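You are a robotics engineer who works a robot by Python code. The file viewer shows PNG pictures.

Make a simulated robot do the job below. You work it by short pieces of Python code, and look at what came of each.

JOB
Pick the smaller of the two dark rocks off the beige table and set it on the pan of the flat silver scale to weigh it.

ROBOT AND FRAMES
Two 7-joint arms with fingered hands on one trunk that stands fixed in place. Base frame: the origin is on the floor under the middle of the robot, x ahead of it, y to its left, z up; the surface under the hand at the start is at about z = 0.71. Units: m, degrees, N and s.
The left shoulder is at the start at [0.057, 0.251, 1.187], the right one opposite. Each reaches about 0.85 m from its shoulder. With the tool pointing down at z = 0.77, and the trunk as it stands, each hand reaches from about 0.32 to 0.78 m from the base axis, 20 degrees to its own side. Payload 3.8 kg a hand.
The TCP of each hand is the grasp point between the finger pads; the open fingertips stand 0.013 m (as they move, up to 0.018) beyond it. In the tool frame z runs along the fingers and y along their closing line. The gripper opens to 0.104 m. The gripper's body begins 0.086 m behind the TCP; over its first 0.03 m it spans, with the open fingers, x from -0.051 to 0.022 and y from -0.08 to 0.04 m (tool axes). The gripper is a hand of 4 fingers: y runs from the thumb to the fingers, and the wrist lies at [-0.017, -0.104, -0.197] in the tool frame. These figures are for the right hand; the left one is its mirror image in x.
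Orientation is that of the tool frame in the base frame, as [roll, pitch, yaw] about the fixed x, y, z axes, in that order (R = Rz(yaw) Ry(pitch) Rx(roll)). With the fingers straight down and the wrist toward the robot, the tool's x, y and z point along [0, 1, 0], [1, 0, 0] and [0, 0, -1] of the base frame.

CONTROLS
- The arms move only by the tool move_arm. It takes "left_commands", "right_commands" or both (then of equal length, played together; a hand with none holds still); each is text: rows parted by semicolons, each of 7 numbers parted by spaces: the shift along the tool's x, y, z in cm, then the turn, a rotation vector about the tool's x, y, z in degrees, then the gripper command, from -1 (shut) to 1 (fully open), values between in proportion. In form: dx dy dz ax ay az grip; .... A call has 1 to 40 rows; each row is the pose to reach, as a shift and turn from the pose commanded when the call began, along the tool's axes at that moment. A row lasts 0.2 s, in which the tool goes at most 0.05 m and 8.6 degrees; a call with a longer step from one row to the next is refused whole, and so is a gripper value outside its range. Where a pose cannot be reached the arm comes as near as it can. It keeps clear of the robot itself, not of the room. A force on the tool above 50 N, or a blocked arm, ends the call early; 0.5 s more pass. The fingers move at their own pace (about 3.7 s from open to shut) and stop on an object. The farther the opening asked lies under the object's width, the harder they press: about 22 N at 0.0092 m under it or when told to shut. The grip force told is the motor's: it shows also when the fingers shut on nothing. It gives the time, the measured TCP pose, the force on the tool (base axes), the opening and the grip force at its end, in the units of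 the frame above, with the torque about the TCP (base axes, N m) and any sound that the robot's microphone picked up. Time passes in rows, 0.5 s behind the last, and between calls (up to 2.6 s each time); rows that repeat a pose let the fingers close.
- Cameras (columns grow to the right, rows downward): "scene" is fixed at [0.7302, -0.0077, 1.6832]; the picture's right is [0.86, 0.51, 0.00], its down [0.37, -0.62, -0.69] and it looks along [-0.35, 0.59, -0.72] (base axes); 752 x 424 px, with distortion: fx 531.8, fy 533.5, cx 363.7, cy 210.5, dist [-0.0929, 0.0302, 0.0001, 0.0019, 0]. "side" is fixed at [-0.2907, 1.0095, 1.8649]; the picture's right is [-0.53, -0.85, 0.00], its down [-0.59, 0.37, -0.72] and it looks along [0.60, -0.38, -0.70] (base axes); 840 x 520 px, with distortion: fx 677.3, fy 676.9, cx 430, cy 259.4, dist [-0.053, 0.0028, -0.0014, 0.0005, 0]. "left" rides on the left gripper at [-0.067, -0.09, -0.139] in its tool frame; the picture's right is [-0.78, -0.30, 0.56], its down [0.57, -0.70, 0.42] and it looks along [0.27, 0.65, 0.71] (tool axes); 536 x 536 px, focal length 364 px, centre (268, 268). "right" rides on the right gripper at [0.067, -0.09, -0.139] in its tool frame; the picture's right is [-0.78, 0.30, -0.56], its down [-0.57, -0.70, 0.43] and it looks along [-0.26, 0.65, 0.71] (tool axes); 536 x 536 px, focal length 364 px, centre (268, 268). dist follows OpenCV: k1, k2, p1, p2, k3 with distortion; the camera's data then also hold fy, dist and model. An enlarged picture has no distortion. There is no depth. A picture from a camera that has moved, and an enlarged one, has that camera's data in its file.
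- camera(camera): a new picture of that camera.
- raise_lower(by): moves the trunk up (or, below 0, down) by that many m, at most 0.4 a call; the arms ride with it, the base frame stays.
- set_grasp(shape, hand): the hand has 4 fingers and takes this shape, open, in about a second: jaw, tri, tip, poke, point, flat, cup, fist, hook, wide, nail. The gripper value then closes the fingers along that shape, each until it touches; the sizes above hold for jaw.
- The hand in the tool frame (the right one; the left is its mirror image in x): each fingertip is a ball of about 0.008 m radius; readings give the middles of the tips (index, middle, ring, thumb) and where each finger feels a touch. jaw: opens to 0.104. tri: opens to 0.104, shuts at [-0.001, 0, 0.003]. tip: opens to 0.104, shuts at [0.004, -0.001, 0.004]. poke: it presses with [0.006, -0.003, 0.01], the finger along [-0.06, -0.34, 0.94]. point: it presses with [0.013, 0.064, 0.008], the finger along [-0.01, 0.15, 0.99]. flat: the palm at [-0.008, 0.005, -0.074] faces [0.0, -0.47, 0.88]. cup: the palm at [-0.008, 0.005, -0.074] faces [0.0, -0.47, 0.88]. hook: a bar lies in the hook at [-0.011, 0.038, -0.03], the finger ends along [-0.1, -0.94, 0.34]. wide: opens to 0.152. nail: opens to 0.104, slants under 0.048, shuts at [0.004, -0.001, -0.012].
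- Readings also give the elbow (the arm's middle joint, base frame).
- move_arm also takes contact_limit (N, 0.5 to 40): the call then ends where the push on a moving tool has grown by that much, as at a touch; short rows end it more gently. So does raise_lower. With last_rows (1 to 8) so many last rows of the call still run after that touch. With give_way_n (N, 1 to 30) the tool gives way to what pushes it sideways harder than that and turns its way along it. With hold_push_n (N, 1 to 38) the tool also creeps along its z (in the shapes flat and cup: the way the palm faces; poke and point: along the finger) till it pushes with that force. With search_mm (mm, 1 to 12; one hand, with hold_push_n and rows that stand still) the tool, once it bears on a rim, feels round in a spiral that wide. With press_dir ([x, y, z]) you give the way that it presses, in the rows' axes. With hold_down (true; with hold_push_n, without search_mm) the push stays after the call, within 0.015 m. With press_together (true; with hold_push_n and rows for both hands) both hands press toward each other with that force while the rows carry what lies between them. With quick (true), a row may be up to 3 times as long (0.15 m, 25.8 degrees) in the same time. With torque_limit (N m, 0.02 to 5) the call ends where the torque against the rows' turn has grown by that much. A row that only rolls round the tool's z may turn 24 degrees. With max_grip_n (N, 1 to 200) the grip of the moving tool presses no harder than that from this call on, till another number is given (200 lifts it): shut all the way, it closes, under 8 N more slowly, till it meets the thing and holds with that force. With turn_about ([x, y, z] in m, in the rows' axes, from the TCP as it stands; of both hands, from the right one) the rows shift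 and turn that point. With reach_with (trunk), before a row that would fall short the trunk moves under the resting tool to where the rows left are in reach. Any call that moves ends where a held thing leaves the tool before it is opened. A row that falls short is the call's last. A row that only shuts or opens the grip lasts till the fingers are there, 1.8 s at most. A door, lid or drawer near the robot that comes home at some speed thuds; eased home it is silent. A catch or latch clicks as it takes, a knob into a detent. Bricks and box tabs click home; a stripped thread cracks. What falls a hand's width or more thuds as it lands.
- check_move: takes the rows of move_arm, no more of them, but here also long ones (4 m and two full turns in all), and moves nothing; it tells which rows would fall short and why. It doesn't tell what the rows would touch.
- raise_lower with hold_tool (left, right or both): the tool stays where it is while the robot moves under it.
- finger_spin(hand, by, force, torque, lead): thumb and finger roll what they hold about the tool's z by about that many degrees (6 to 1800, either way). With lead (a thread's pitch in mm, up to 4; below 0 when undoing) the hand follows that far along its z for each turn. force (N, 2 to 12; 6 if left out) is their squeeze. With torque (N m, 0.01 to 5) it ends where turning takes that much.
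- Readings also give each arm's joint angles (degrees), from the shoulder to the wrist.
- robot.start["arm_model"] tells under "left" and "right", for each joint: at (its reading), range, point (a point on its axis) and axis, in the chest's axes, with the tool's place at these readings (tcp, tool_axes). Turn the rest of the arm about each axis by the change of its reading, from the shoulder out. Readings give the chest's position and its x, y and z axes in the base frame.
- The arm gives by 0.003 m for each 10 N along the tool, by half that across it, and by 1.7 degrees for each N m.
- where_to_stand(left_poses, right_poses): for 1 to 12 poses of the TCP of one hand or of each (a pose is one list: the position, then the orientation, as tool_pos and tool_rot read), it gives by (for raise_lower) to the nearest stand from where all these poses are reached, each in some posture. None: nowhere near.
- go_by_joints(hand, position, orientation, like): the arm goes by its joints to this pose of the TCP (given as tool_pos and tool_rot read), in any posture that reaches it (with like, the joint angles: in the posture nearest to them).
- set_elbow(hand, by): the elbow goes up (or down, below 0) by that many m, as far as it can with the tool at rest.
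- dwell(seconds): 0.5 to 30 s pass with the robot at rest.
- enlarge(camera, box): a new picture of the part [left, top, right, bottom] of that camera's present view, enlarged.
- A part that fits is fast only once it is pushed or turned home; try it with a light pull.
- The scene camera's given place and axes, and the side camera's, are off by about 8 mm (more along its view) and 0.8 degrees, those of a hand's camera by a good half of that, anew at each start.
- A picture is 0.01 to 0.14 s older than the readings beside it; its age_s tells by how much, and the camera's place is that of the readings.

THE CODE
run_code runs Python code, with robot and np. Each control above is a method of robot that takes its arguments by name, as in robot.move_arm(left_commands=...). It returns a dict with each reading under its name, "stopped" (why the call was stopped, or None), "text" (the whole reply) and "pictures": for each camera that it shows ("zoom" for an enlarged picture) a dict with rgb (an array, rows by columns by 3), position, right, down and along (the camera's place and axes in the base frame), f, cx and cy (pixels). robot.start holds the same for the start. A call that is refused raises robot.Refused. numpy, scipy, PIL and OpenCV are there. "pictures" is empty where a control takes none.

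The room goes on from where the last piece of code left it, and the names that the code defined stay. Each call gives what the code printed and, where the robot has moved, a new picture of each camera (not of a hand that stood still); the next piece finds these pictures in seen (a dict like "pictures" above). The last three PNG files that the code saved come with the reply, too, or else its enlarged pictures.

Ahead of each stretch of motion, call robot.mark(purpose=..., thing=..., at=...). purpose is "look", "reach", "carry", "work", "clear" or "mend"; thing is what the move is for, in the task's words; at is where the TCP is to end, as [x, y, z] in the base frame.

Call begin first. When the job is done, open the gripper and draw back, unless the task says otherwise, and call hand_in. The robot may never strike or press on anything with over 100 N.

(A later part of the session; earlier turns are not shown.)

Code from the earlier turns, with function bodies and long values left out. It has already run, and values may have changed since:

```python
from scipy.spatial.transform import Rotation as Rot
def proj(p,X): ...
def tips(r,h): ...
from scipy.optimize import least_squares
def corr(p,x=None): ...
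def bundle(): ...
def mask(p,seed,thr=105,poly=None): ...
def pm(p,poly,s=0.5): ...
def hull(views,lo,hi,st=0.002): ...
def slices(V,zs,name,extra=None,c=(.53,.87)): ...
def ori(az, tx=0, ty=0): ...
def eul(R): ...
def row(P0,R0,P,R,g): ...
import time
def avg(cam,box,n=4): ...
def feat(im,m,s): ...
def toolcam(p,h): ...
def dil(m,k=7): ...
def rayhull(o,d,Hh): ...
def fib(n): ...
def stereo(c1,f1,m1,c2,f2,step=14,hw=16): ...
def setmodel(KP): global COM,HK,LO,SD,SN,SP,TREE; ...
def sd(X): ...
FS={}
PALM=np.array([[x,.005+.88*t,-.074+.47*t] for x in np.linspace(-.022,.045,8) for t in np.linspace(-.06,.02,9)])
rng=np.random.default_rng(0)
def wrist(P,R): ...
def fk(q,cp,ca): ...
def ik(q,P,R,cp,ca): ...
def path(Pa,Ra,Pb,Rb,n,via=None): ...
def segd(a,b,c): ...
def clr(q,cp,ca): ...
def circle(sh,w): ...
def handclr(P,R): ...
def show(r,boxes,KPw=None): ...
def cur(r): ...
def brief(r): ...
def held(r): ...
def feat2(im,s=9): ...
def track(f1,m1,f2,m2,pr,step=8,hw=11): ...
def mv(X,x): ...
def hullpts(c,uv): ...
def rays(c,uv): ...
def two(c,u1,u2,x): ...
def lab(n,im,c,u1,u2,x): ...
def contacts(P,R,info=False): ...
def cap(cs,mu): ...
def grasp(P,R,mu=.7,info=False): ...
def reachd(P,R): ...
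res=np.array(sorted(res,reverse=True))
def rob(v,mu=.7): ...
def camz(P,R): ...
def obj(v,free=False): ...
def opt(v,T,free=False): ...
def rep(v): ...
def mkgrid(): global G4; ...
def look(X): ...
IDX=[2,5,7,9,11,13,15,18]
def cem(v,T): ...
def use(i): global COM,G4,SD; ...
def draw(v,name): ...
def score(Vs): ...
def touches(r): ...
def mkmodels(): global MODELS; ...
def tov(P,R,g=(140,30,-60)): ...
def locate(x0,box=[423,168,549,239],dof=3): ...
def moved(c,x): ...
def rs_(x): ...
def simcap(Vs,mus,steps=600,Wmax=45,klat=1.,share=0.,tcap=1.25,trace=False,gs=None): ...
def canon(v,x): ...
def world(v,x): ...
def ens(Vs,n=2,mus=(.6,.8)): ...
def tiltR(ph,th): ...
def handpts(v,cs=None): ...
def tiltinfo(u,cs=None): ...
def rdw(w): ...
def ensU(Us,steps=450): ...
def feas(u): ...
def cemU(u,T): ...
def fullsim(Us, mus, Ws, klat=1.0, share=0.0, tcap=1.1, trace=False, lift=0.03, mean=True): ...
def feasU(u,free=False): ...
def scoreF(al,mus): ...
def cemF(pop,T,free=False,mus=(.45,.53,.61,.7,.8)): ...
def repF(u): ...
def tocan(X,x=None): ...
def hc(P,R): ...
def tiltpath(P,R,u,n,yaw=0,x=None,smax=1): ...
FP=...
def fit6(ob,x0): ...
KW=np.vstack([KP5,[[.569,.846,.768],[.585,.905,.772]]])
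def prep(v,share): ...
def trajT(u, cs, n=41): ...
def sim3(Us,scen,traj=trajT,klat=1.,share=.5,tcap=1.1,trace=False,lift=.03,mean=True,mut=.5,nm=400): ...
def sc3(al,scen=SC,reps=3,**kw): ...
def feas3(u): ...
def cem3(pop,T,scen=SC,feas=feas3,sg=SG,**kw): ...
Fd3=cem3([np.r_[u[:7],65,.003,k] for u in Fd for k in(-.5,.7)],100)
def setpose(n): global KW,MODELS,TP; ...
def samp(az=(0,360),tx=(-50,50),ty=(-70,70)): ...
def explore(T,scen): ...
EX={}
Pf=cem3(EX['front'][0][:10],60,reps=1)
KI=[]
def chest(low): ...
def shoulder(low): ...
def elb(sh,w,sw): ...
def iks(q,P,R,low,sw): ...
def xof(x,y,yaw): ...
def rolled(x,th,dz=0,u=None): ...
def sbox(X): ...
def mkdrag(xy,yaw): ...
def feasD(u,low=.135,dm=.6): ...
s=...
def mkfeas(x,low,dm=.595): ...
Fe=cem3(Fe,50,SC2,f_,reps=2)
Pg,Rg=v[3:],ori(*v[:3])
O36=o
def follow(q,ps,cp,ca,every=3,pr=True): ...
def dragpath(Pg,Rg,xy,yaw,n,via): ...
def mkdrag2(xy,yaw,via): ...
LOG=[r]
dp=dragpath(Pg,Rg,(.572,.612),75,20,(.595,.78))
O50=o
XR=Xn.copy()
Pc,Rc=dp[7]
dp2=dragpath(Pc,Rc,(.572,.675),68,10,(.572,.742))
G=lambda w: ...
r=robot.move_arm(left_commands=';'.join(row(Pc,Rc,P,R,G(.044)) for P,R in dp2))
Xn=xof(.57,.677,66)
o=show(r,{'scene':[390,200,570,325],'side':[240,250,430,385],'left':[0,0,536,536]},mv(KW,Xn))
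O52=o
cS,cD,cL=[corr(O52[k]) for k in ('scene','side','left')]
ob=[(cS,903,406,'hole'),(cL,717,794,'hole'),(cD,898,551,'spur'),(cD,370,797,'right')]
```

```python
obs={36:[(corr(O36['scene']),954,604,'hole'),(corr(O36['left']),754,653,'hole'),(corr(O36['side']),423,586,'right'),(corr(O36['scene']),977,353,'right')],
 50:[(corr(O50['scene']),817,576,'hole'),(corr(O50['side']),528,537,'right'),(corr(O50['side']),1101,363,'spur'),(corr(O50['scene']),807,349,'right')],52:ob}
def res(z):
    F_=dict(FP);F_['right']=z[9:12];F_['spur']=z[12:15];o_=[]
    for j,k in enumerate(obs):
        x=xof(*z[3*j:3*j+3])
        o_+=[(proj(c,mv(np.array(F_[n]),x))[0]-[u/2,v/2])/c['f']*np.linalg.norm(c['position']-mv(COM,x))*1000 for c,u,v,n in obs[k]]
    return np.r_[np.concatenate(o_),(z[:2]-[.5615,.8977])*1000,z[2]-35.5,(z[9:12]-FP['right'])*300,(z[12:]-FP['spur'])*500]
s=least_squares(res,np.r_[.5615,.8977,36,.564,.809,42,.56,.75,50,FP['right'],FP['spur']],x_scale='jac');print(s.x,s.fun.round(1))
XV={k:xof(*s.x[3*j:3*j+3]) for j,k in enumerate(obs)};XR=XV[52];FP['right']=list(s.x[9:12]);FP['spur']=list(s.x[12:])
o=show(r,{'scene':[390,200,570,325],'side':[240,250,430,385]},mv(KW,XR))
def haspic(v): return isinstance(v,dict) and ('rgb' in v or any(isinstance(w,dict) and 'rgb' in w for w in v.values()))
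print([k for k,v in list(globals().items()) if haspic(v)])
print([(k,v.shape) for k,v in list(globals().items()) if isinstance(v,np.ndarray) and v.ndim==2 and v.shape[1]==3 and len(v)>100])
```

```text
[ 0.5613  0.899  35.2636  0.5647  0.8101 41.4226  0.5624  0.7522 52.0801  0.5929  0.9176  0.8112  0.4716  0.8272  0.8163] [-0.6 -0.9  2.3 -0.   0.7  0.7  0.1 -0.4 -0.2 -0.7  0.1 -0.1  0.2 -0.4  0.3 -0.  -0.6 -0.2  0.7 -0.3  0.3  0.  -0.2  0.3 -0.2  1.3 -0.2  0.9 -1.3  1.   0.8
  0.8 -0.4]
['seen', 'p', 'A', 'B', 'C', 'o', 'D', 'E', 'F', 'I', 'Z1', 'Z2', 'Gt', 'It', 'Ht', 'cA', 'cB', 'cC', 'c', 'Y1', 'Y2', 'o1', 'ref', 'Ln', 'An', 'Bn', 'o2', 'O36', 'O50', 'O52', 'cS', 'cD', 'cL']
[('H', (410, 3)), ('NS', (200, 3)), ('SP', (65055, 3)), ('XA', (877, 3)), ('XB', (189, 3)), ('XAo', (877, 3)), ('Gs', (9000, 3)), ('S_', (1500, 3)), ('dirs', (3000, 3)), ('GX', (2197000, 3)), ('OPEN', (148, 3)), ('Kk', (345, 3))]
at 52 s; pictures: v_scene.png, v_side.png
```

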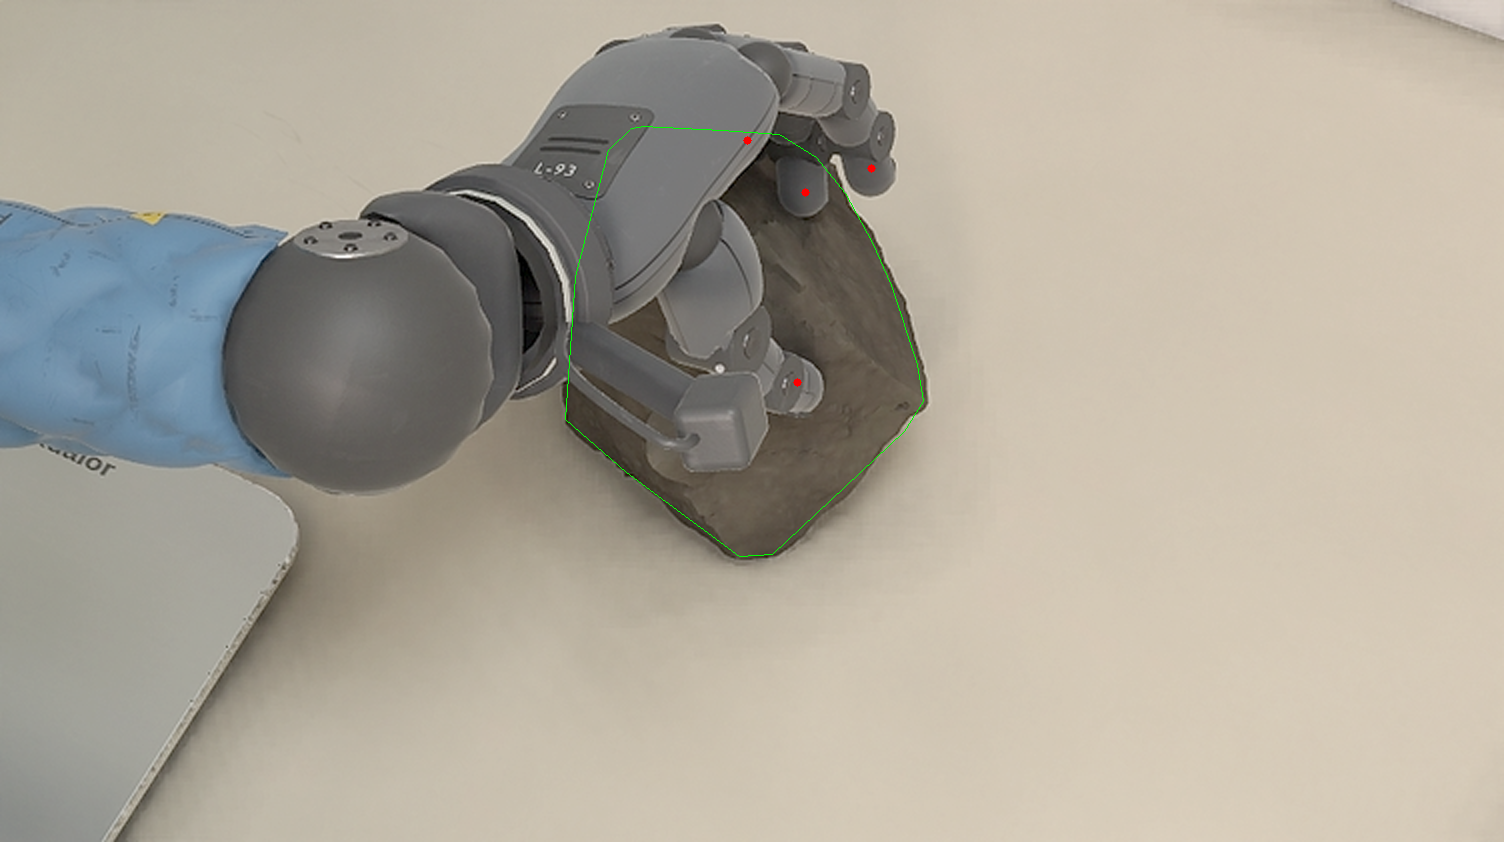

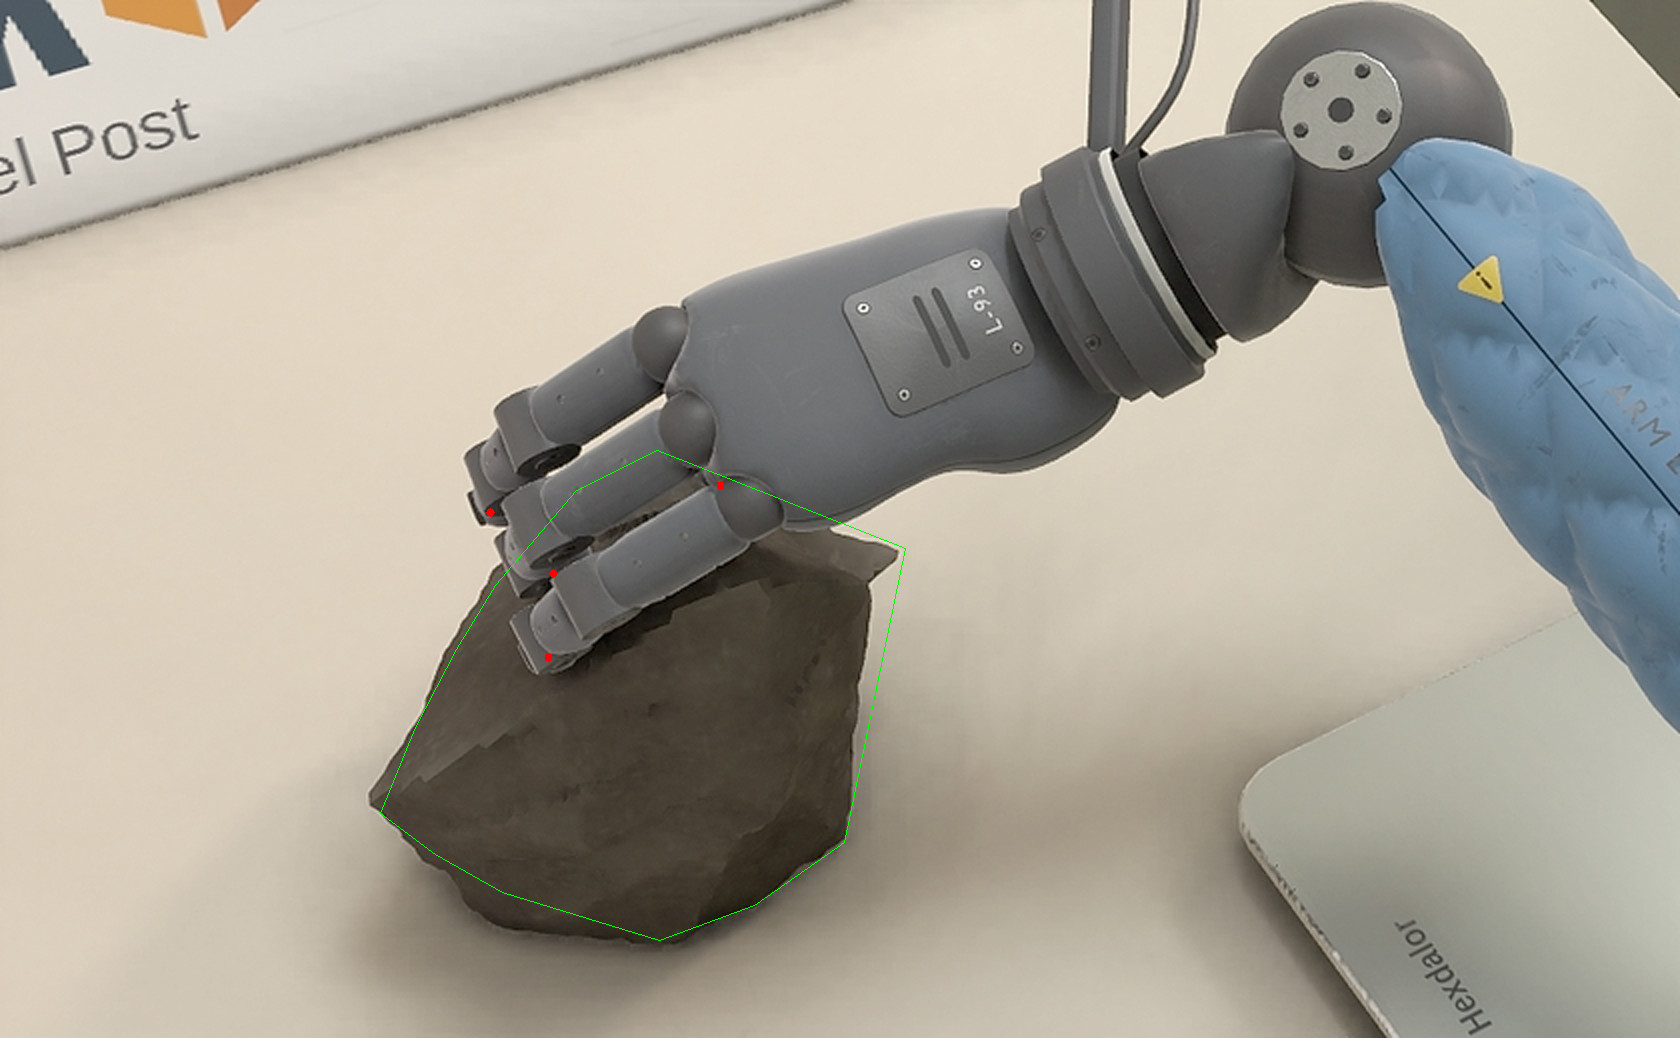

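```python
def sim4(Us,scen,traj,fm=0,klat=1.,karm=2000.,tcap=1.1,trace=False,lift=.03,mut=.35,nm=400,clos=None,nh=260):
    D_=[];ok=[];cl=[]
    for u in Us:
        p=prep(u,1.5 if fm==0 else .6);ok.append(p is not None)
        if p is not None: D_.append(p[:6]+traj(u,p[6],nm+1));cl.append(clos if clos is not None else (u[10] if u[10]<.025 else 1))
    ok=np.array(ok);m_=len(scen);out=np.full((len(Us),m_),99.)
    if not ok.any(): return out
    f4=np.float32
    Q0,AX,AY,KK,PS,YT,TT,PP_=[np.repeat(np.array([d[i] for d in D_]),m_,0) for i in range(8)];N=len(Q0);sc=np.tile(np.array(scen,float),(len(D_),1));mu,Fg,Ws=sc[:,:1],sc[:,1],sc[:,2:3];cl=np.repeat(cl,m_)
    rad=np.r_[np.concatenate([FS[k][1][IDX] for k in 'timr']),np.zeros(9)]
    L=np.array([.1,.086,.086,.086]);kq=np.array([1700,1500,1500,1500])*L*L;tm=np.array([22,16,16,16])*L*tcap;kl=klat*np.array([2000,3000,3000,3000])*L*L;pace=np.array([1,.6,.6,.6]);shr=np.array([1,1/3,1/3,1/3])
    th=np.zeros((N,4,2));thd=th.copy();x=np.zeros((N,3));vv=x.copy();w=x.copy();h=x.copy();Rr=np.tile(np.eye(3),(N,1,1));ft=np.zeros((N,41,3));Xp=None;dt=.004;sq=np.zeros((N,4))
    Vb=KW[KI]-COM;gt=np.zeros((N,len(Vb),2));Yp=None
    for it in range(110+nm+nh):
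        j=min(max(it-110,0),nm);T=TT[:,j];pp=PP_[:,j]+[0,0,lift*np.clip((it-110-nm)/100,0,1)]+h
        rv=(AX*th[...,:1]+AY*th[...,1:])[:,:,None];c1=np.cross(rv,Q0);Qw=Q0+c1+.5*np.cross(rv,c1)
        X=np.concatenate([(KK[:,:,None]+Qw).reshape(N,32,3),PS],1);rel=X-(COM+x)[:,None];Xl=rel@Rr
        d,n=look(Xl+COM);fn=np.maximum(rad-d,0)*7000;ff=fn[:,:32].reshape(N,4,8).sum(2)
        Ft=np.minimum(Fg,Fg/.0092*(cl-.092*th[:,0,0]-.04*(th[:,1,0]+th[:,2,0])));mx=.0002 if it<110 else .00006
        if fm==0: sq=np.minimum(sq+np.clip((Ft[:,None]*shr-ff)*.00005,0,mx),.03)
        else: sq=np.minimum(sq+np.clip((Ft-.5*ff.sum(1))*.00004,0,mx)[:,None]*pace,.03)
        if Xp is not None: ft+=7000*(Xl-Xp+np.cross((w[:,None]@Rr)*dt,n)*rad[:,None])
        Xp=Xl;ft-=n*np.sum(ft*n,-1,keepdims=True);ft*=.998*np.minimum(1,mu*fn/(np.linalg.norm(ft,axis=-1)+1e-9))[...,None]
        Rt=Rr.transpose(0,2,1);f=(ft-n*fn[...,None])@Rt;off=-(n*rad[:,None])@Rt
        vb=Vb@Rt;Y=(vb+x[:,None])@T.transpose(0,2,1)+pp[:,None];gn=np.maximum(-Y[...,2],0)*7000
        if Yp is not None: gt-=3500*(Y-Yp)[...,:2]
        Yp=Y;gt*=np.minimum(1,mut*gn/(np.linalg.norm(gt,axis=-1)+1e-9))[...,None];g=np.concatenate([gt,gn[...,None]],-1)@T
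        fs=f.sum(1);Fh=-(T@fs[...,None])[...,0];h=h+.04*(Fh/karm-h)
        vv+=dt*((fs+g.sum(1)-T[:,2]*Ws)/1.5-35*vv);w+=dt*((np.cross(rel+off,f).sum(1)+np.cross(vb,g).sum(1))/.004-35*w);x+=dt*vv-((.04*(Fh/karm-h))[:,None]@T)[:,0];Rr=Rot.from_rotvec(w*dt).as_matrix()@Rr
        m=-np.cross(Qw+off[:,:32].reshape(N,4,8,3),f[:,:32].reshape(N,4,8,3)).sum(2)
        tq=np.stack([np.sum(m*AX,-1)+np.clip(kq*((YT+sq)/(.92*L)-th[...,0]),-tm,tm),np.sum(m*AY,-1)-np.clip(kl*th[...,1],-tm,tm)],-1)
        thd+=dt*(tq/(.4*L*L)[:,None]-60*thd);th+=dt*thd
        if trace and it>=110 and (it-110)%50==0: print('  s %.2f'%(j/nm),(x[0]*1000).round(),Rot.from_matrix(Rr[0]).as_rotvec(degrees=True).round(),ff[0].round(),np.linalg.norm(ft[0,:32].reshape(4,8,3).sum(1),axis=1).round(),'palm',fn[0,32:].sum().round(),'table',gn[0].sum().round(),'trav',(th[0,:,0]*L*920).round())
    global FIN;FIN=dict(ok=ok,c=(T@x[...,None])[...,0]+pp,R=T@Rr,x=x,Rr=Rr,F=Fh,tr=th[...,0]*L*.92,ff=ff,gn=gn.sum(1))
    out[ok]=(np.linalg.norm(x,axis=1)*1000).reshape(-1,m_);return out
XR=XV[36];uG=np.r_[canon(tov(Pg,Rg,(80,24,-31)),XR),0]
def tr(u,cs,n):
    Y0=Rot.from_rotvec(XV[36][3:]).as_matrix();c0=mv(COM,XV[36]);s=np.linspace(0,1,n);Y=dp[7][1]@Rg.T;c1=dp[7][0]+Y@(c0-Pg)
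    return Rot.from_rotvec(np.outer(s,Rot.from_matrix(Y).as_rotvec())).as_matrix(),np.outer(s,Y0.T@(c1-c0))+[0,0,COM[2]-.765]
print('seen: travel t,i,m,r 25 23 14 -2 (+~3), x -10 11 -12, yaw -8, Fz 14')
for mi in (0,1,2):
  use(mi)
  for mt in (.3,.45):
    sc=[(m,22,22) for m in (.25,.35,.45,.55,.7)];sim4([uG],sc,tr,0,karm=1400,lift=0,mut=mt,clos=1,nh=130)
    for i,s_ in enumerate(sc): print(mi,mt,s_[0],(FIN['tr'][i]*1000).round(),(FIN['x'][i]*1000).round(),Rot.from_matrix(FIN['Rr'][i]).as_rotvec(degrees=True).round(),FIN['F'][i].round(),FIN['ff'][i].round())
use(0);XR=XV[52]
```

```text
seen: travel t,i,m,r 25 23 14 -2 (+~3), x -10 11 -12, yaw -8, Fz 14
0 0.3 0.25 [26. 19. 10. -0.] [ -2.  10. -11.] [ 2. -1. -9.] [ 4. 10. 15.] [ 9.  7.  7. 17.]
0 0.3 0.35 [25. 17.  9.  0.] [ -2.   9. -10.] [ 2. -1. -9.] [ 4. 10. 14.] [10.  7.  7. 15.]
0 0.3 0.45 [23. 13.  7.  1.] [-1.  8. -9.] [ 2. -1. -6.] [ 4. 10. 13.] [13.  7.  8. 15.]
0 0.3 0.55 [21. 10.  6.  1.] [ 0.  7. -8.] [ 2. -1. -4.] [ 4.  9. 11.] [16.  7.  9. 15.]
0 0.3 0.7 [18.  7.  5.  1.] [ 1.  5. -6.] [ 2. -1. -2.] [3. 8. 9.] [19.  8.  9. 14.]
0 0.45 0.25 [28. 20.  9. -2.] [  1.  13. -12.] [ 4. -4. -9.] [ 7. 16. 18.] [ 3.  7.  9. 17.]
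0 0.45 0.35 [27. 16.  8. -2.] [  1.  12. -11.] [ 5. -4. -7.] [ 7. 16. 17.] [ 6.  7.  9. 17.]
0 0.45 0.45 [25. 13.  6. -1.] [ 1. 10. -9.] [ 4. -4. -6.] [ 6. 15. 15.] [ 8.  7. 10. 16.]
0 0.45 0.55 [23. 10.  5. -0.] [ 1.  8. -8.] [ 4. -4. -5.] [ 6. 15. 13.] [11.  7. 10. 15.]
0 0.45 0.7 [21.  8.  4.  0.] [ 2.  7. -7.] [ 4. -3. -3.] [ 5. 14. 11.] [14.  8. 10. 15.]
1 0.3 0.25 [26. 22. 11. -1.] [ -3.  11. -12.] [  2.  -1. -10.] [ 5. 10. 16.] [ 9.  7.  7. 16.]
1 0.3 0.35 [25. 17.  9. -0.] [ -2.  10. -11.] [ 2. -1. -8.] [ 4. 10. 15.] [11.  7.  7. 15.]
1 0.3 0.45 [23. 12.  8.  0.] [ -1.   8. -10.] [ 2. -1. -5.] [ 4. 10. 13.] [13.  7.  8. 15.]
1 0.3 0.55 [21.  9.  6.  1.] [ 0.  7. -8.] [ 3. -1. -3.] [ 4.  9. 11.] [16.  7.  9. 14.]
1 0.3 0.7 [18.  7.  5.  1.] [ 1.  5. -7.] [ 3. -2. -1.] [3. 9. 9.] [19.  8.  9. 14.]
1 0.45 0.25 [28. 21. 10. -3.] [  1.  14. -12.] [ 4. -4. -9.] [ 7. 17. 19.] [ 3.  7.  9. 18.]
1 0.45 0.35 [27. 17.  8. -2.] [  1.  13. -11.] [ 5. -4. -7.] [ 7. 16. 17.] [ 6.  7.  9. 17.]
1 0.45 0.45 [25. 13.  7. -1.] [  1.  11. -10.] [ 5. -4. -6.] [ 6. 16. 16.] [ 9.  7. 10. 17.]
1 0.45 0.55 [23. 10.  6. -1.] [ 1.  9. -8.] [ 4. -4. -4.] [ 6. 15. 14.] [12.  7. 10. 16.]
1 0.45 0.7 [21.  7.  4. -0.] [ 1.  7. -7.] [ 4. -3. -2.] [ 5. 14. 11.] [15.  8. 10. 15.]
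2 0.3 0.25 [26. 21. 11. -0.] [ -2.  11. -12.] [  2.  -1. -11.] [ 5. 10. 16.] [ 8.  7.  7. 16.]
2 0.3 0.35 [25. 16.  9.  0.] [ -1.  10. -11.] [ 2. -1. -8.] [ 4. 10. 14.] [11.  7.  7. 15.]
2 0.3 0.45 [23. 13.  8.  1.] [-0.  9. -9.] [ 2. -1. -5.] [ 4.  9. 12.] [13.  7.  8. 15.]
2 0.3 0.55 [21.  9.  7.  1.] [ 0.  7. -8.] [ 2. -1. -4.] [ 4.  9. 11.] [16.  7.  8. 15.]
2 0.3 0.7 [18.  7.  5.  1.] [ 1.  6. -6.] [ 2. -1. -2.] [3. 8. 9.] [19.  8.  9. 14.]
2 0.45 0.25 [28. 19.  9. -2.] [  3.  14. -12.] [ 5. -4. -8.] [ 7. 17. 19.] [ 3.  7. 10. 18.]
2 0.45 0.35 [27. 16.  8. -1.] [  2.  13. -11.] [ 5. -4. -7.] [ 7. 16. 17.] [ 6.  7. 10. 17.]
2 0.45 0.45 [25. 13.  7. -1.] [  2.  11. -10.] [ 5. -4. -5.] [ 6. 15. 15.] [ 9.  7. 10. 17.]
2 0.45 0.55 [23.  9.  6. -0.] [ 1.  9. -8.] [ 4. -4. -4.] [ 6. 15. 13.] [11.  7. 10. 16.]
2 0.45 0.7 [21.  7.  5.  0.] [ 2.  8. -7.] [ 4. -3. -3.] [ 5. 14. 11.] [15.  8. 10. 15.]
at 52 s; pictures: none, as the robot has not moved
```

```python
def traj4(u,cs,n=41):
    s=np.linspace(0,1,n);ph=np.radians(u[6]);T=Rot.from_rotvec(np.outer(s*np.radians(u[7]),[-np.sin(ph),np.cos(ph),0])).as_matrix();X,rr=handpts(u,cs)
    h1=-(T[:,2]@(KW-COM).T).min(1)+u[8]*np.minimum(1,s*u[7]/25);h2=-(T[:,2]@(X-COM).T-rr).min(1)+.002
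    d=.048*np.radians(u[7])*s*u[9]+u[11]*4*s*(1-s);e=u[12]*s
    return T,np.c_[d*np.cos(ph)-e*np.sin(ph),d*np.sin(ph)+e*np.cos(ph),np.maximum(h1,h2)]
SG4=np.array([4,3,4,.002,.002,.002,8,6,.002,.3,.003,.004,.008])
def feas4(u):
    if not(0<=u[7]<=115 and -.008<=u[8]<=.015 and -2<=u[9]<=2 and .001<=u[10]<=.03): return False
    cs=contacts(u[3:6],ori(*u[:3]))
    if cs is None or len(cs)<3 or min(q[7] for q in cs)<.003 or min(q[8] for q in cs)<.003: return False
    X,rr=handpts(u,cs);return (X[:,2]-rr).min()>.767 and sd(u[3:6]+PALM@ori(*u[:3]).T).min()>.003
SC4=[(.22,22,22),(.3,22,22),(.4,22,22),(.55,22,22)]
def sc4(al,scen=SC4,reps=2,traj=traj4,**kw):
    O=[]
    for i,k,fm,mt in zip(rng.permutation(5)[:reps],rng.permutation([.6,1,1.6]),rng.permutation([0,0,0,1]),rng.permutation([.27,.33,.42])):
        use(i);e=np.r_[rng.normal(size=6)*[.8,.8,.8,.001,.001,.001],np.zeros(len(al[0])-6)];sc=np.array(scen,float);sc[:,0]*=rng.uniform(.92,1.08)
        d=sim4([u+e for u in al],sc,traj,fm,klat=k,mut=mt,lift=.04,**kw)
        if (d<99).any(): d[FIN['ok']]+=10*(FIN['gn'].reshape(-1,len(sc))>.5)
        O.append(np.clip(1-d/35,0,1)**.5)
    use(0);return np.mean(O,0)
def cem4(pop,T,scen=SC4,feas=feas4,sg=SG4,score=None,**kw):
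    pop=np.array(pop,float);t=time.time();score=score or sc4
    while time.time()-t<T:
        new=[]
        for _ in range(900):
            v=pop[rng.integers(len(pop))]+rng.normal(size=len(sg))*sg*rng.choice([.4,1,1.6])
            if len(pop)>2 and rng.random()<.4:v=v+.5*(pop[rng.integers(len(pop))]-pop[rng.integers(len(pop))])
            if feas(v):new.append(v)
            if len(new)>=26:break
        al=np.vstack([p for p in pop if feas(p)]+new);S_=score(al,scen,**kw);i=np.argsort(-S_.mean(1))[:6];pop=al[i]
    print(pop.mean(0),S_[i].mean(0).round(2));return pop
def ext(P,th=90): 
    P=np.c_[P,np.tile([.01,0,0],(len(P),1))];P[:,7]=th;return P
NF=[-0.12,-0.96,0.25]
setpose(None);Fd4=cem4(ext(np.vstack([Fd3,Fe])),48,reps=1)
setpose(NF);Pf4=cem4(ext(Pf),48,reps=1)
```

```text
[169.9198 -45.2778  -8.1403   0.5204   0.8751   0.8338 173.1502 106.9492  -0.0056   0.8485   0.0122   0.01     0.0042] [0.   0.   0.9  0.95]
[109.5287 -16.387  -27.1139   0.5291   0.8731   0.8386 115.3743  97.0328  -0.0056   1.0129   0.0228   0.0107  -0.0172] [0.88 0.91 0.92 0.93]
at 52 s; pictures: none, as the robot has not moved
```

```python
def explore4(T,scen,feas=feas4,**kw):
    t=time.time();U=[];S=[]
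    while time.time()-t<T:
        b=[]
        while len(b)<150 and time.time()-t<T+5:
            v=samp(**kw)
            if v is None or (v[3:]-COM)@ori(*v[:3])[:,2]<-.04: continue
            u=np.r_[v,v[0]+rng.normal()*15,rng.uniform(80,110),-.005,rng.uniform(.3,1.1),.012,.008,0]
            if feas(u): b.append(u)
        if not b: break
        d=sim4(b,scen,traj4,0,lift=.04);d[FIN['ok']]+=10*(FIN['gn'].reshape(-1,len(scen))>.5);U+=b;S.append(d)
    S=np.vstack(S);U=np.array(U);i=np.argsort(np.minimum(S,60).sum(1));print(len(U),(S<20).sum(0))
    for j in i[:16]: print(U[j][:10].round(3),S[j].round())
    return U[i],S[i]
setpose(None);EX['base4']=explore4(95,[(.42,22,22)],tx=(-60,40),ty=(-85,85))
```

```text
5850 [37]
[276.454  14.06  -25.744   0.514   0.862   0.819 273.136 105.347  -0.005   0.996] [5.]
[273.893  15.161 -14.458   0.503   0.862   0.817 252.207 104.387  -0.005   0.636] [5.]
[276.909 -31.443 -34.955   0.531   0.866   0.829 281.321  87.086  -0.005   0.953] [6.]
[280.909 -24.044 -39.885   0.535   0.854   0.823 286.686  82.323  -0.005   1.082] [6.]
[261.1   -17.684 -33.267   0.543   0.879   0.822 271.098 101.538  -0.005   1.037] [7.]
[143.225 -13.186  36.575   0.543   0.886   0.8   141.255 101.002  -0.005   0.811] [7.]
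[337.374  10.908 -45.995   0.523   0.868   0.812 339.026 109.091  -0.005   0.331] [7.]
[248.148  -1.3    21.172   0.51    0.868   0.82  233.243  87.318  -0.005   0.821] [7.]
[173.989 -46.036 -12.617   0.527   0.883   0.834 174.165 103.674  -0.005   0.573] [8.]
[327.002 -22.54   37.711   0.525   0.852   0.821 322.709  99.807  -0.005   0.459] [8.]
[245.559 -33.75   65.872   0.511   0.872   0.829 228.875 105.563  -0.005   0.66 ] [9.]
[320.93   12.004 -51.901   0.524   0.875   0.808 331.043  99.72   -0.005   0.93 ] [9.]
[324.883   7.03  -47.446   0.505   0.871   0.826 335.63  101.96   -0.005   0.931] [9.]
[273.589   5.651  -8.035   0.505   0.867   0.82  273.511  83.966  -0.005   0.7  ] [10.]
[288.682  18.095 -52.601   0.517   0.871   0.808 289.176 108.977  -0.005   0.894] [10.]
[178.431 -33.18  -22.161   0.513   0.877   0.824 184.836  99.422  -0.005   0.956] [11.]
at 52 s; pictures: none, as the robot has not moved
```

```python
setpose(NF);EX['front4']=explore4(95,[(.33,22,22)],tx=(-60,40),ty=(-85,85))
```

```text
5250 [2]
[133.623  -7.655  81.276   0.525   0.87    0.832 117.648 107.934  -0.005   0.563] [6.]
[134.323  -5.208  72.799   0.534   0.871   0.816 124.987 109.923  -0.005   0.673] [19.]
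[271.665 -19.349 -51.665   0.524   0.873   0.841 292.338 108.293  -0.005   1.016] [27.]
[120.592  39.889   6.434   0.559   0.868   0.823 142.271  80.094  -0.005   1.005] [38.]
[115.147  32.409  33.637   0.536   0.854   0.836 128.015  81.179  -0.005   0.615] [41.]
[178.443  36.042 -61.748   0.546   0.869   0.823 148.179  80.674  -0.005   0.83 ] [42.]
[295.706  16.631  49.844   0.512   0.87    0.821 337.521  80.833  -0.005   0.57 ] [43.]
[ 88.682  35.996  23.644   0.553   0.844   0.829 100.943  97.168  -0.005   0.423] [44.]
[144.333  36.479   1.374   0.524   0.858   0.821 113.748  81.937  -0.005   0.571] [44.]
[ 94.396  31.498  34.617   0.53    0.865   0.831 111.071  82.406  -0.005   0.702] [44.]
[118.141  37.043  16.712   0.544   0.86    0.828 125.024  93.385  -0.005   0.482] [47.]
[147.375  39.643  21.621   0.546   0.874   0.823 180.171  87.172  -0.005   0.514] [48.]
[91.807 17.953 16.65   0.529  0.85   0.841 58.319 82.54  -0.005  0.759] [48.]
[106.265  35.495  41.275   0.553   0.855   0.831 116.39   94.245  -0.005   0.967] [48.]
[122.417  15.595  16.152   0.534   0.855   0.844 117.353  80.622  -0.005   0.809] [49.]
[97.953 23.103 33.332  0.552  0.852  0.836 97.9   87.764 -0.005  0.393] [49.]
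at 52 s; pictures: none, as the robot has not moved
```

```python
NB=[-0.21,0.96,0.17];NM=[-0.99,0.05,-0.14]
setpose(NB);EX['back4']=explore4(45,[(.33,22,22)],tx=(-60,40),ty=(-85,85))
setpose(NM);EX['mx4']=explore4(45,[(.33,22,22)],tx=(-60,40),ty=(-85,85))
```

```text
2700 [1]
[51.72  24.358 52.862  0.538  0.868  0.806 51.61  98.876 -0.005  0.842] [6.]
[ 87.222  -5.301  10.      0.529   0.857   0.824  79.411 106.304  -0.005   0.625] [23.]
[53.798 20.727  3.112  0.519  0.848  0.831 59.813 82.623 -0.005  0.898] [45.]
[ 70.725 -12.897 -53.477   0.503   0.866   0.823  33.966 101.569  -0.005   0.318] [49.]
[242.017  34.236 -28.805   0.543   0.896   0.835 212.554  90.824  -0.005   1.082] [54.]
[53.166 34.947 19.342  0.516  0.849  0.827 60.34  84.488 -0.005  0.79 ] [54.]
[248.834  31.157 -49.056   0.546   0.886   0.826 203.449  89.169  -0.005   1.022] [56.]
[214.866  31.85   -1.304   0.542   0.902   0.834 206.749  86.209  -0.005   0.497] [56.]
[ 99.832  31.34  -58.197   0.531   0.869   0.827  66.888  80.799  -0.005   0.994] [57.]
[117.852 -50.263  21.417   0.538   0.894   0.847 117.482  98.025  -0.005   0.86 ] [198.]
[203.167  -4.074 -52.811   0.542   0.863   0.841 221.052  91.666  -0.005   0.737] [117.]
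[112.117  15.688  55.301   0.548   0.894   0.817 124.864 103.234  -0.005   1.091] [114.]
[301.395 -20.196  45.626   0.541   0.863   0.819 299.821  81.791  -0.005   0.519] [114.]
[ 33.833  36.981 -12.253   0.504   0.863   0.824  21.62   92.52   -0.005   0.538] [79.]
[329.822  32.458 -34.607   0.513   0.899   0.824 335.946 103.233  -0.005   0.739] [96.]
[200.579   2.448  25.468   0.524   0.896   0.819 201.814  84.693  -0.005   0.305] [91.]
2700 [1]
[192.972   5.592 -45.824   0.531   0.879   0.826 217.003  94.129  -0.005   0.342] [14.]
[227.489  36.729 -28.424   0.532   0.882   0.819 213.411  83.538  -0.005   0.68 ] [44.]
[228.333  34.08  -41.744   0.544   0.897   0.833 223.384  94.154  -0.005   0.933] [47.]
[62.897 17.312 52.025  0.538  0.853  0.843 98.45  80.49  -0.005  0.63 ] [49.]
[173.     30.688   8.96    0.522   0.867   0.816 156.44   96.202  -0.005   1.035] [52.]
[215.643  34.032  21.852   0.536   0.877   0.825 231.122  84.195  -0.005   0.854] [52.]
[88.593 37.079 22.592  0.534  0.861  0.835 93.074 82.183 -0.005  0.335] [54.]
[284.615  35.245 -34.387   0.522   0.898   0.827 285.728  86.793  -0.005   0.687] [54.]
[239.408  32.442 -11.393   0.528   0.878   0.814 233.777  85.888  -0.005   0.385] [54.]
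[92.876 27.789  0.398  0.523  0.848  0.844 95.06  87.937 -0.005  0.356] [54.]
[278.823  38.967 -23.101   0.511   0.888   0.827 267.979  80.804  -0.005   0.603] [55.]
[92.088 34.159  2.225  0.549  0.847  0.836 98.033 90.858 -0.005  0.543] [55.]
[ 74.025  33.577 -15.239   0.505   0.853   0.834  81.834  82.174  -0.005   0.482] [56.]
[263.145  27.332  14.851   0.526   0.889   0.824 258.322  81.716  -0.005   0.875] [56.]
[254.193  38.6   -37.009   0.536   0.896   0.824 229.475 107.58   -0.005   0.593] [56.]
[286.399  15.454 -20.198   0.52    0.892   0.841 265.071  87.936  -0.005   0.871] [56.]
at 52 s; pictures: none, as the robot has not moved
```

```python
setpose(None);U,S=EX['base4'];print(U[16:45,:8].round(2).tolist());FAM={}
for k,idx in (('a',[0,1,13]),('b',[2,3,4]),('c',[5])):
    FAM[k]=cem4(U[idx],33,reps=1)
```

```text
[[249.23, -4.33, 34.96, 0.53, 0.87, 0.82, 246.11, 84.29], [271.44, 21.79, -9.69, 0.53, 0.86, 0.82, 271.65, 105.95], [322.41, 23.87, -31.13, 0.53, 0.87, 0.8, 335.99, 105.55], [281.92, 19.96, -14.53, 0.52, 0.86, 0.81, 281.76, 108.71], [184.45, -32.87, -5.78, 0.52, 0.89, 0.82, 191.4, 109.1], [254.87, 15.62, -3.64, 0.52, 0.87, 0.81, 272.5, 107.78], [269.06, 4.7, 27.39, 0.53, 0.87, 0.82, 279.83, 99.15], [148.83, 5.29, 56.13, 0.54, 0.88, 0.79, 157.22, 82.07], [278.22, 14.07, -41.37, 0.52, 0.88, 0.82, 287.17, 106.8], [259.8, -18.6, -63.76, 0.54, 0.87, 0.83, 254.88, 90.73], [255.46, 25.82, 0.57, 0.52, 0.86, 0.82, 250.94, 101.96], [334.41, 4.21, -65.76, 0.53, 0.87, 0.82, 340.86, 105.87], [306.35, 13.88, -27.72, 0.5, 0.86, 0.81, 318.4, 101.49], [254.78, 5.23, 36.34, 0.53, 0.87, 0.82, 259.65, 108.99], [322.45, 11.84, -45.51, 0.52, 0.88, 0.81, 338.94, 98.51], [285.02, -3.24, 36.1, 0.52, 0.89, 0.83, 294.16, 109.38], [189.29, -32.17, -1.16, 0.52, 0.89, 0.81, 182.01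, 93.38], [205.92, -35.15, -12.45, 0.5, 0.88, 0.82, 197.62, 99.81], [283.7, 17.94, -50.82, 0.52, 0.88, 0.81, 303.75, 100.6], [270.33, 22.02, -28.21, 0.5, 0.86, 0.82, 256.72, 109.9], [134.46, 0.07, 56.32, 0.52, 0.89, 0.79, 130.49, 94.84], [198.58, -40.62, -8.97, 0.52, 0.88, 0.83, 198.87, 86.89], [280.26, 13.92, 2.86, 0.52, 0.88, 0.82, 285.68, 104.25], [261.85, 22.33, 1.74, 0.51, 0.86, 0.82, 279.1, 108.74], [343.16, 1.76, 10.27, 0.51, 0.85, 0.81, 347.7, 108.42], [266.69, 18.65, 11.01, 0.52, 0.87, 0.82, 266.55, 105.88], [258.91, 11.68, -21.07, 0.51, 0.88, 0.81, 250.53, 86.94], [25.22, 29.23, -69.56, 0.5, 0.87, 0.82, -15.96, 104.92], [1.41, 37.78, -17.6, 0.5, 0.86, 0.82, -11.33, 95.05]]
[269.0424  12.18   -19.076    0.5022   0.8674   0.8132 258.9796 111.4435  -0.0042   0.8758   0.0156   0.014    0.0041] [0.06 0.81 0.91 0.94]
[268.8709 -23.7001 -47.3157   0.534    0.8699   0.831  284.4532  99.8531  -0.0038   1.0656   0.0186   0.0091  -0.017 ] [0.86 0.9  0.93 0.95]
[149.1311  -7.0431  38.1581   0.5443   0.8878   0.802  148.3458  89.7579  -0.006    1.0674   0.0125   0.0152   0.009 ] [0.   0.   0.   0.97]
at 52 s; pictures: none, as the robot has not moved
```

```python
for k,idx in (('d',[6,11,12]),('e',[7]),('f',[10])):
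    FAM[k]=cem4(U[idx],33,reps=1)
```

```text
[330.8405   4.6098 -41.2975   0.5122   0.8691   0.8176 344.932  106.2993  -0.0047   0.866    0.0099   0.0115  -0.0241] [0.   0.38 0.96 0.97]
[257.0069   2.159    9.8265   0.5122   0.8724   0.8229 247.7037  96.5794  -0.0065   1.3567   0.0131  -0.0039  -0.0066] [0.   0.86 0.96 0.92]
[255.6428 -33.1554  84.3151   0.5081   0.8678   0.8337 218.79   109.1519  -0.004    0.9248   0.0134  -0.0038  -0.0047] [0.   0.   0.94 0.91]
at 52 s; pictures: none, as the robot has not moved
```

```python
SC5=[(.22,22,22),(.27,22,22),(.33,22,22),(.42,22,22)]
seeds=np.vstack([U[:70],FAM['a'],FAM['b'],FAM['e']]);seeds=seeds[(seeds[:,0]>235)&(seeds[:,0]<310)]
TY={}
def runbin(lo,hi,T):
    p=TY.get((lo,hi));p=seeds[(seeds[:,2]>=lo)&(seeds[:,2]<=hi)] if p is None else p
    TY[lo,hi]=cem4(p,T,SC5,lambda u:lo<=u[2]<=hi and feas4(u),reps=1)
runbin(22,45,52);runbin(-5,20,52)
```

```text
[252.5572  -1.3522  25.3703   0.5217   0.8723   0.8247 252.867  100.4721  -0.0056   0.8819   0.0091   0.008   -0.0019] [0.   0.12 0.84 0.88]
[259.5193   3.1412  10.4644   0.517    0.8712   0.8238 260.5615 105.2441  -0.0035   1.0174   0.023    0.0061  -0.0118] [0.   0.63 0.9  0.95]
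at 52 s; pictures: none, as the robot has not moved
```

```python
runbin(-28,-8,52);runbin(-42,-28,52)
```

```text
[267.7217   9.1069 -14.9644   0.5057   0.8698   0.8121 259.2248 112.4271  -0.0052   0.7256   0.0198   0.021    0.0085] [0.94 0.95 0.96 0.96]
[269.7513 -28.5093 -40.2163   0.5289   0.8715   0.8346 281.5984 105.3747  -0.0062   0.4479   0.0124   0.0263  -0.0272] [0.94 0.94 0.95 0.95]
at 52 s; pictures: none, as the robot has not moved
```

```python
names=['a','b','e']+list(TY);al=np.vstack([(FAM[k] if k in FAM else TY[k])[:4] for k in names]);t=time.time();O_=[]
while time.time()-t<80: O_.append(sc4(al,SC5+[(.6,11,22)],reps=3))
S=np.mean(O_,0).reshape(len(names),4,-1).mean(1)
for k,s_,u in zip(names,S,al.reshape(len(names),4,-1).mean(1)): print(k,s_.round(2),u.round(3))
draw(al[4][:6],'b.png');draw(al[12][:6],'c.png');draw(al[20][:6],'d.png')
```

```text
a [0.27 0.62 0.78 0.84 0.86] [268.052  12.612 -18.448   0.503   0.867   0.813 257.797 111.788  -0.005   0.835   0.015   0.014   0.003]
b [0.3  0.69 0.89 0.92 0.9 ] [268.902 -23.879 -46.966   0.534   0.871   0.831 285.221  99.132  -0.004   1.069   0.018   0.009  -0.019]
e [0.   0.01 0.37 0.84 0.76] [257.893   2.549  10.812   0.512   0.872   0.823 248.654  94.893  -0.006   1.336   0.013  -0.003  -0.009]
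(22, 45) [0.   0.05 0.51 0.79 0.72] [252.863  -1.224  26.041   0.522   0.873   0.826 253.389 100.879  -0.006   0.884   0.009   0.007  -0.004]
(-5, 20) [0.   0.22 0.62 0.9  0.8 ] [259.      3.196  10.461   0.517   0.872   0.823 260.838 104.464  -0.004   1.013   0.023   0.007  -0.011]
(-28, -8) [0.21 0.66 0.81 0.87 0.91] [267.315   8.347 -14.801   0.506   0.87    0.812 258.907 112.179  -0.005   0.786   0.02    0.021   0.011]
(-42, -28) [0.28 0.72 0.87 0.91 0.91] [269.58  -28.152 -39.71    0.529   0.871   0.834 280.147 105.25   -0.006   0.44    0.012   0.027  -0.028]
at 52 s; pictures: b.png, c.png, d.png
```

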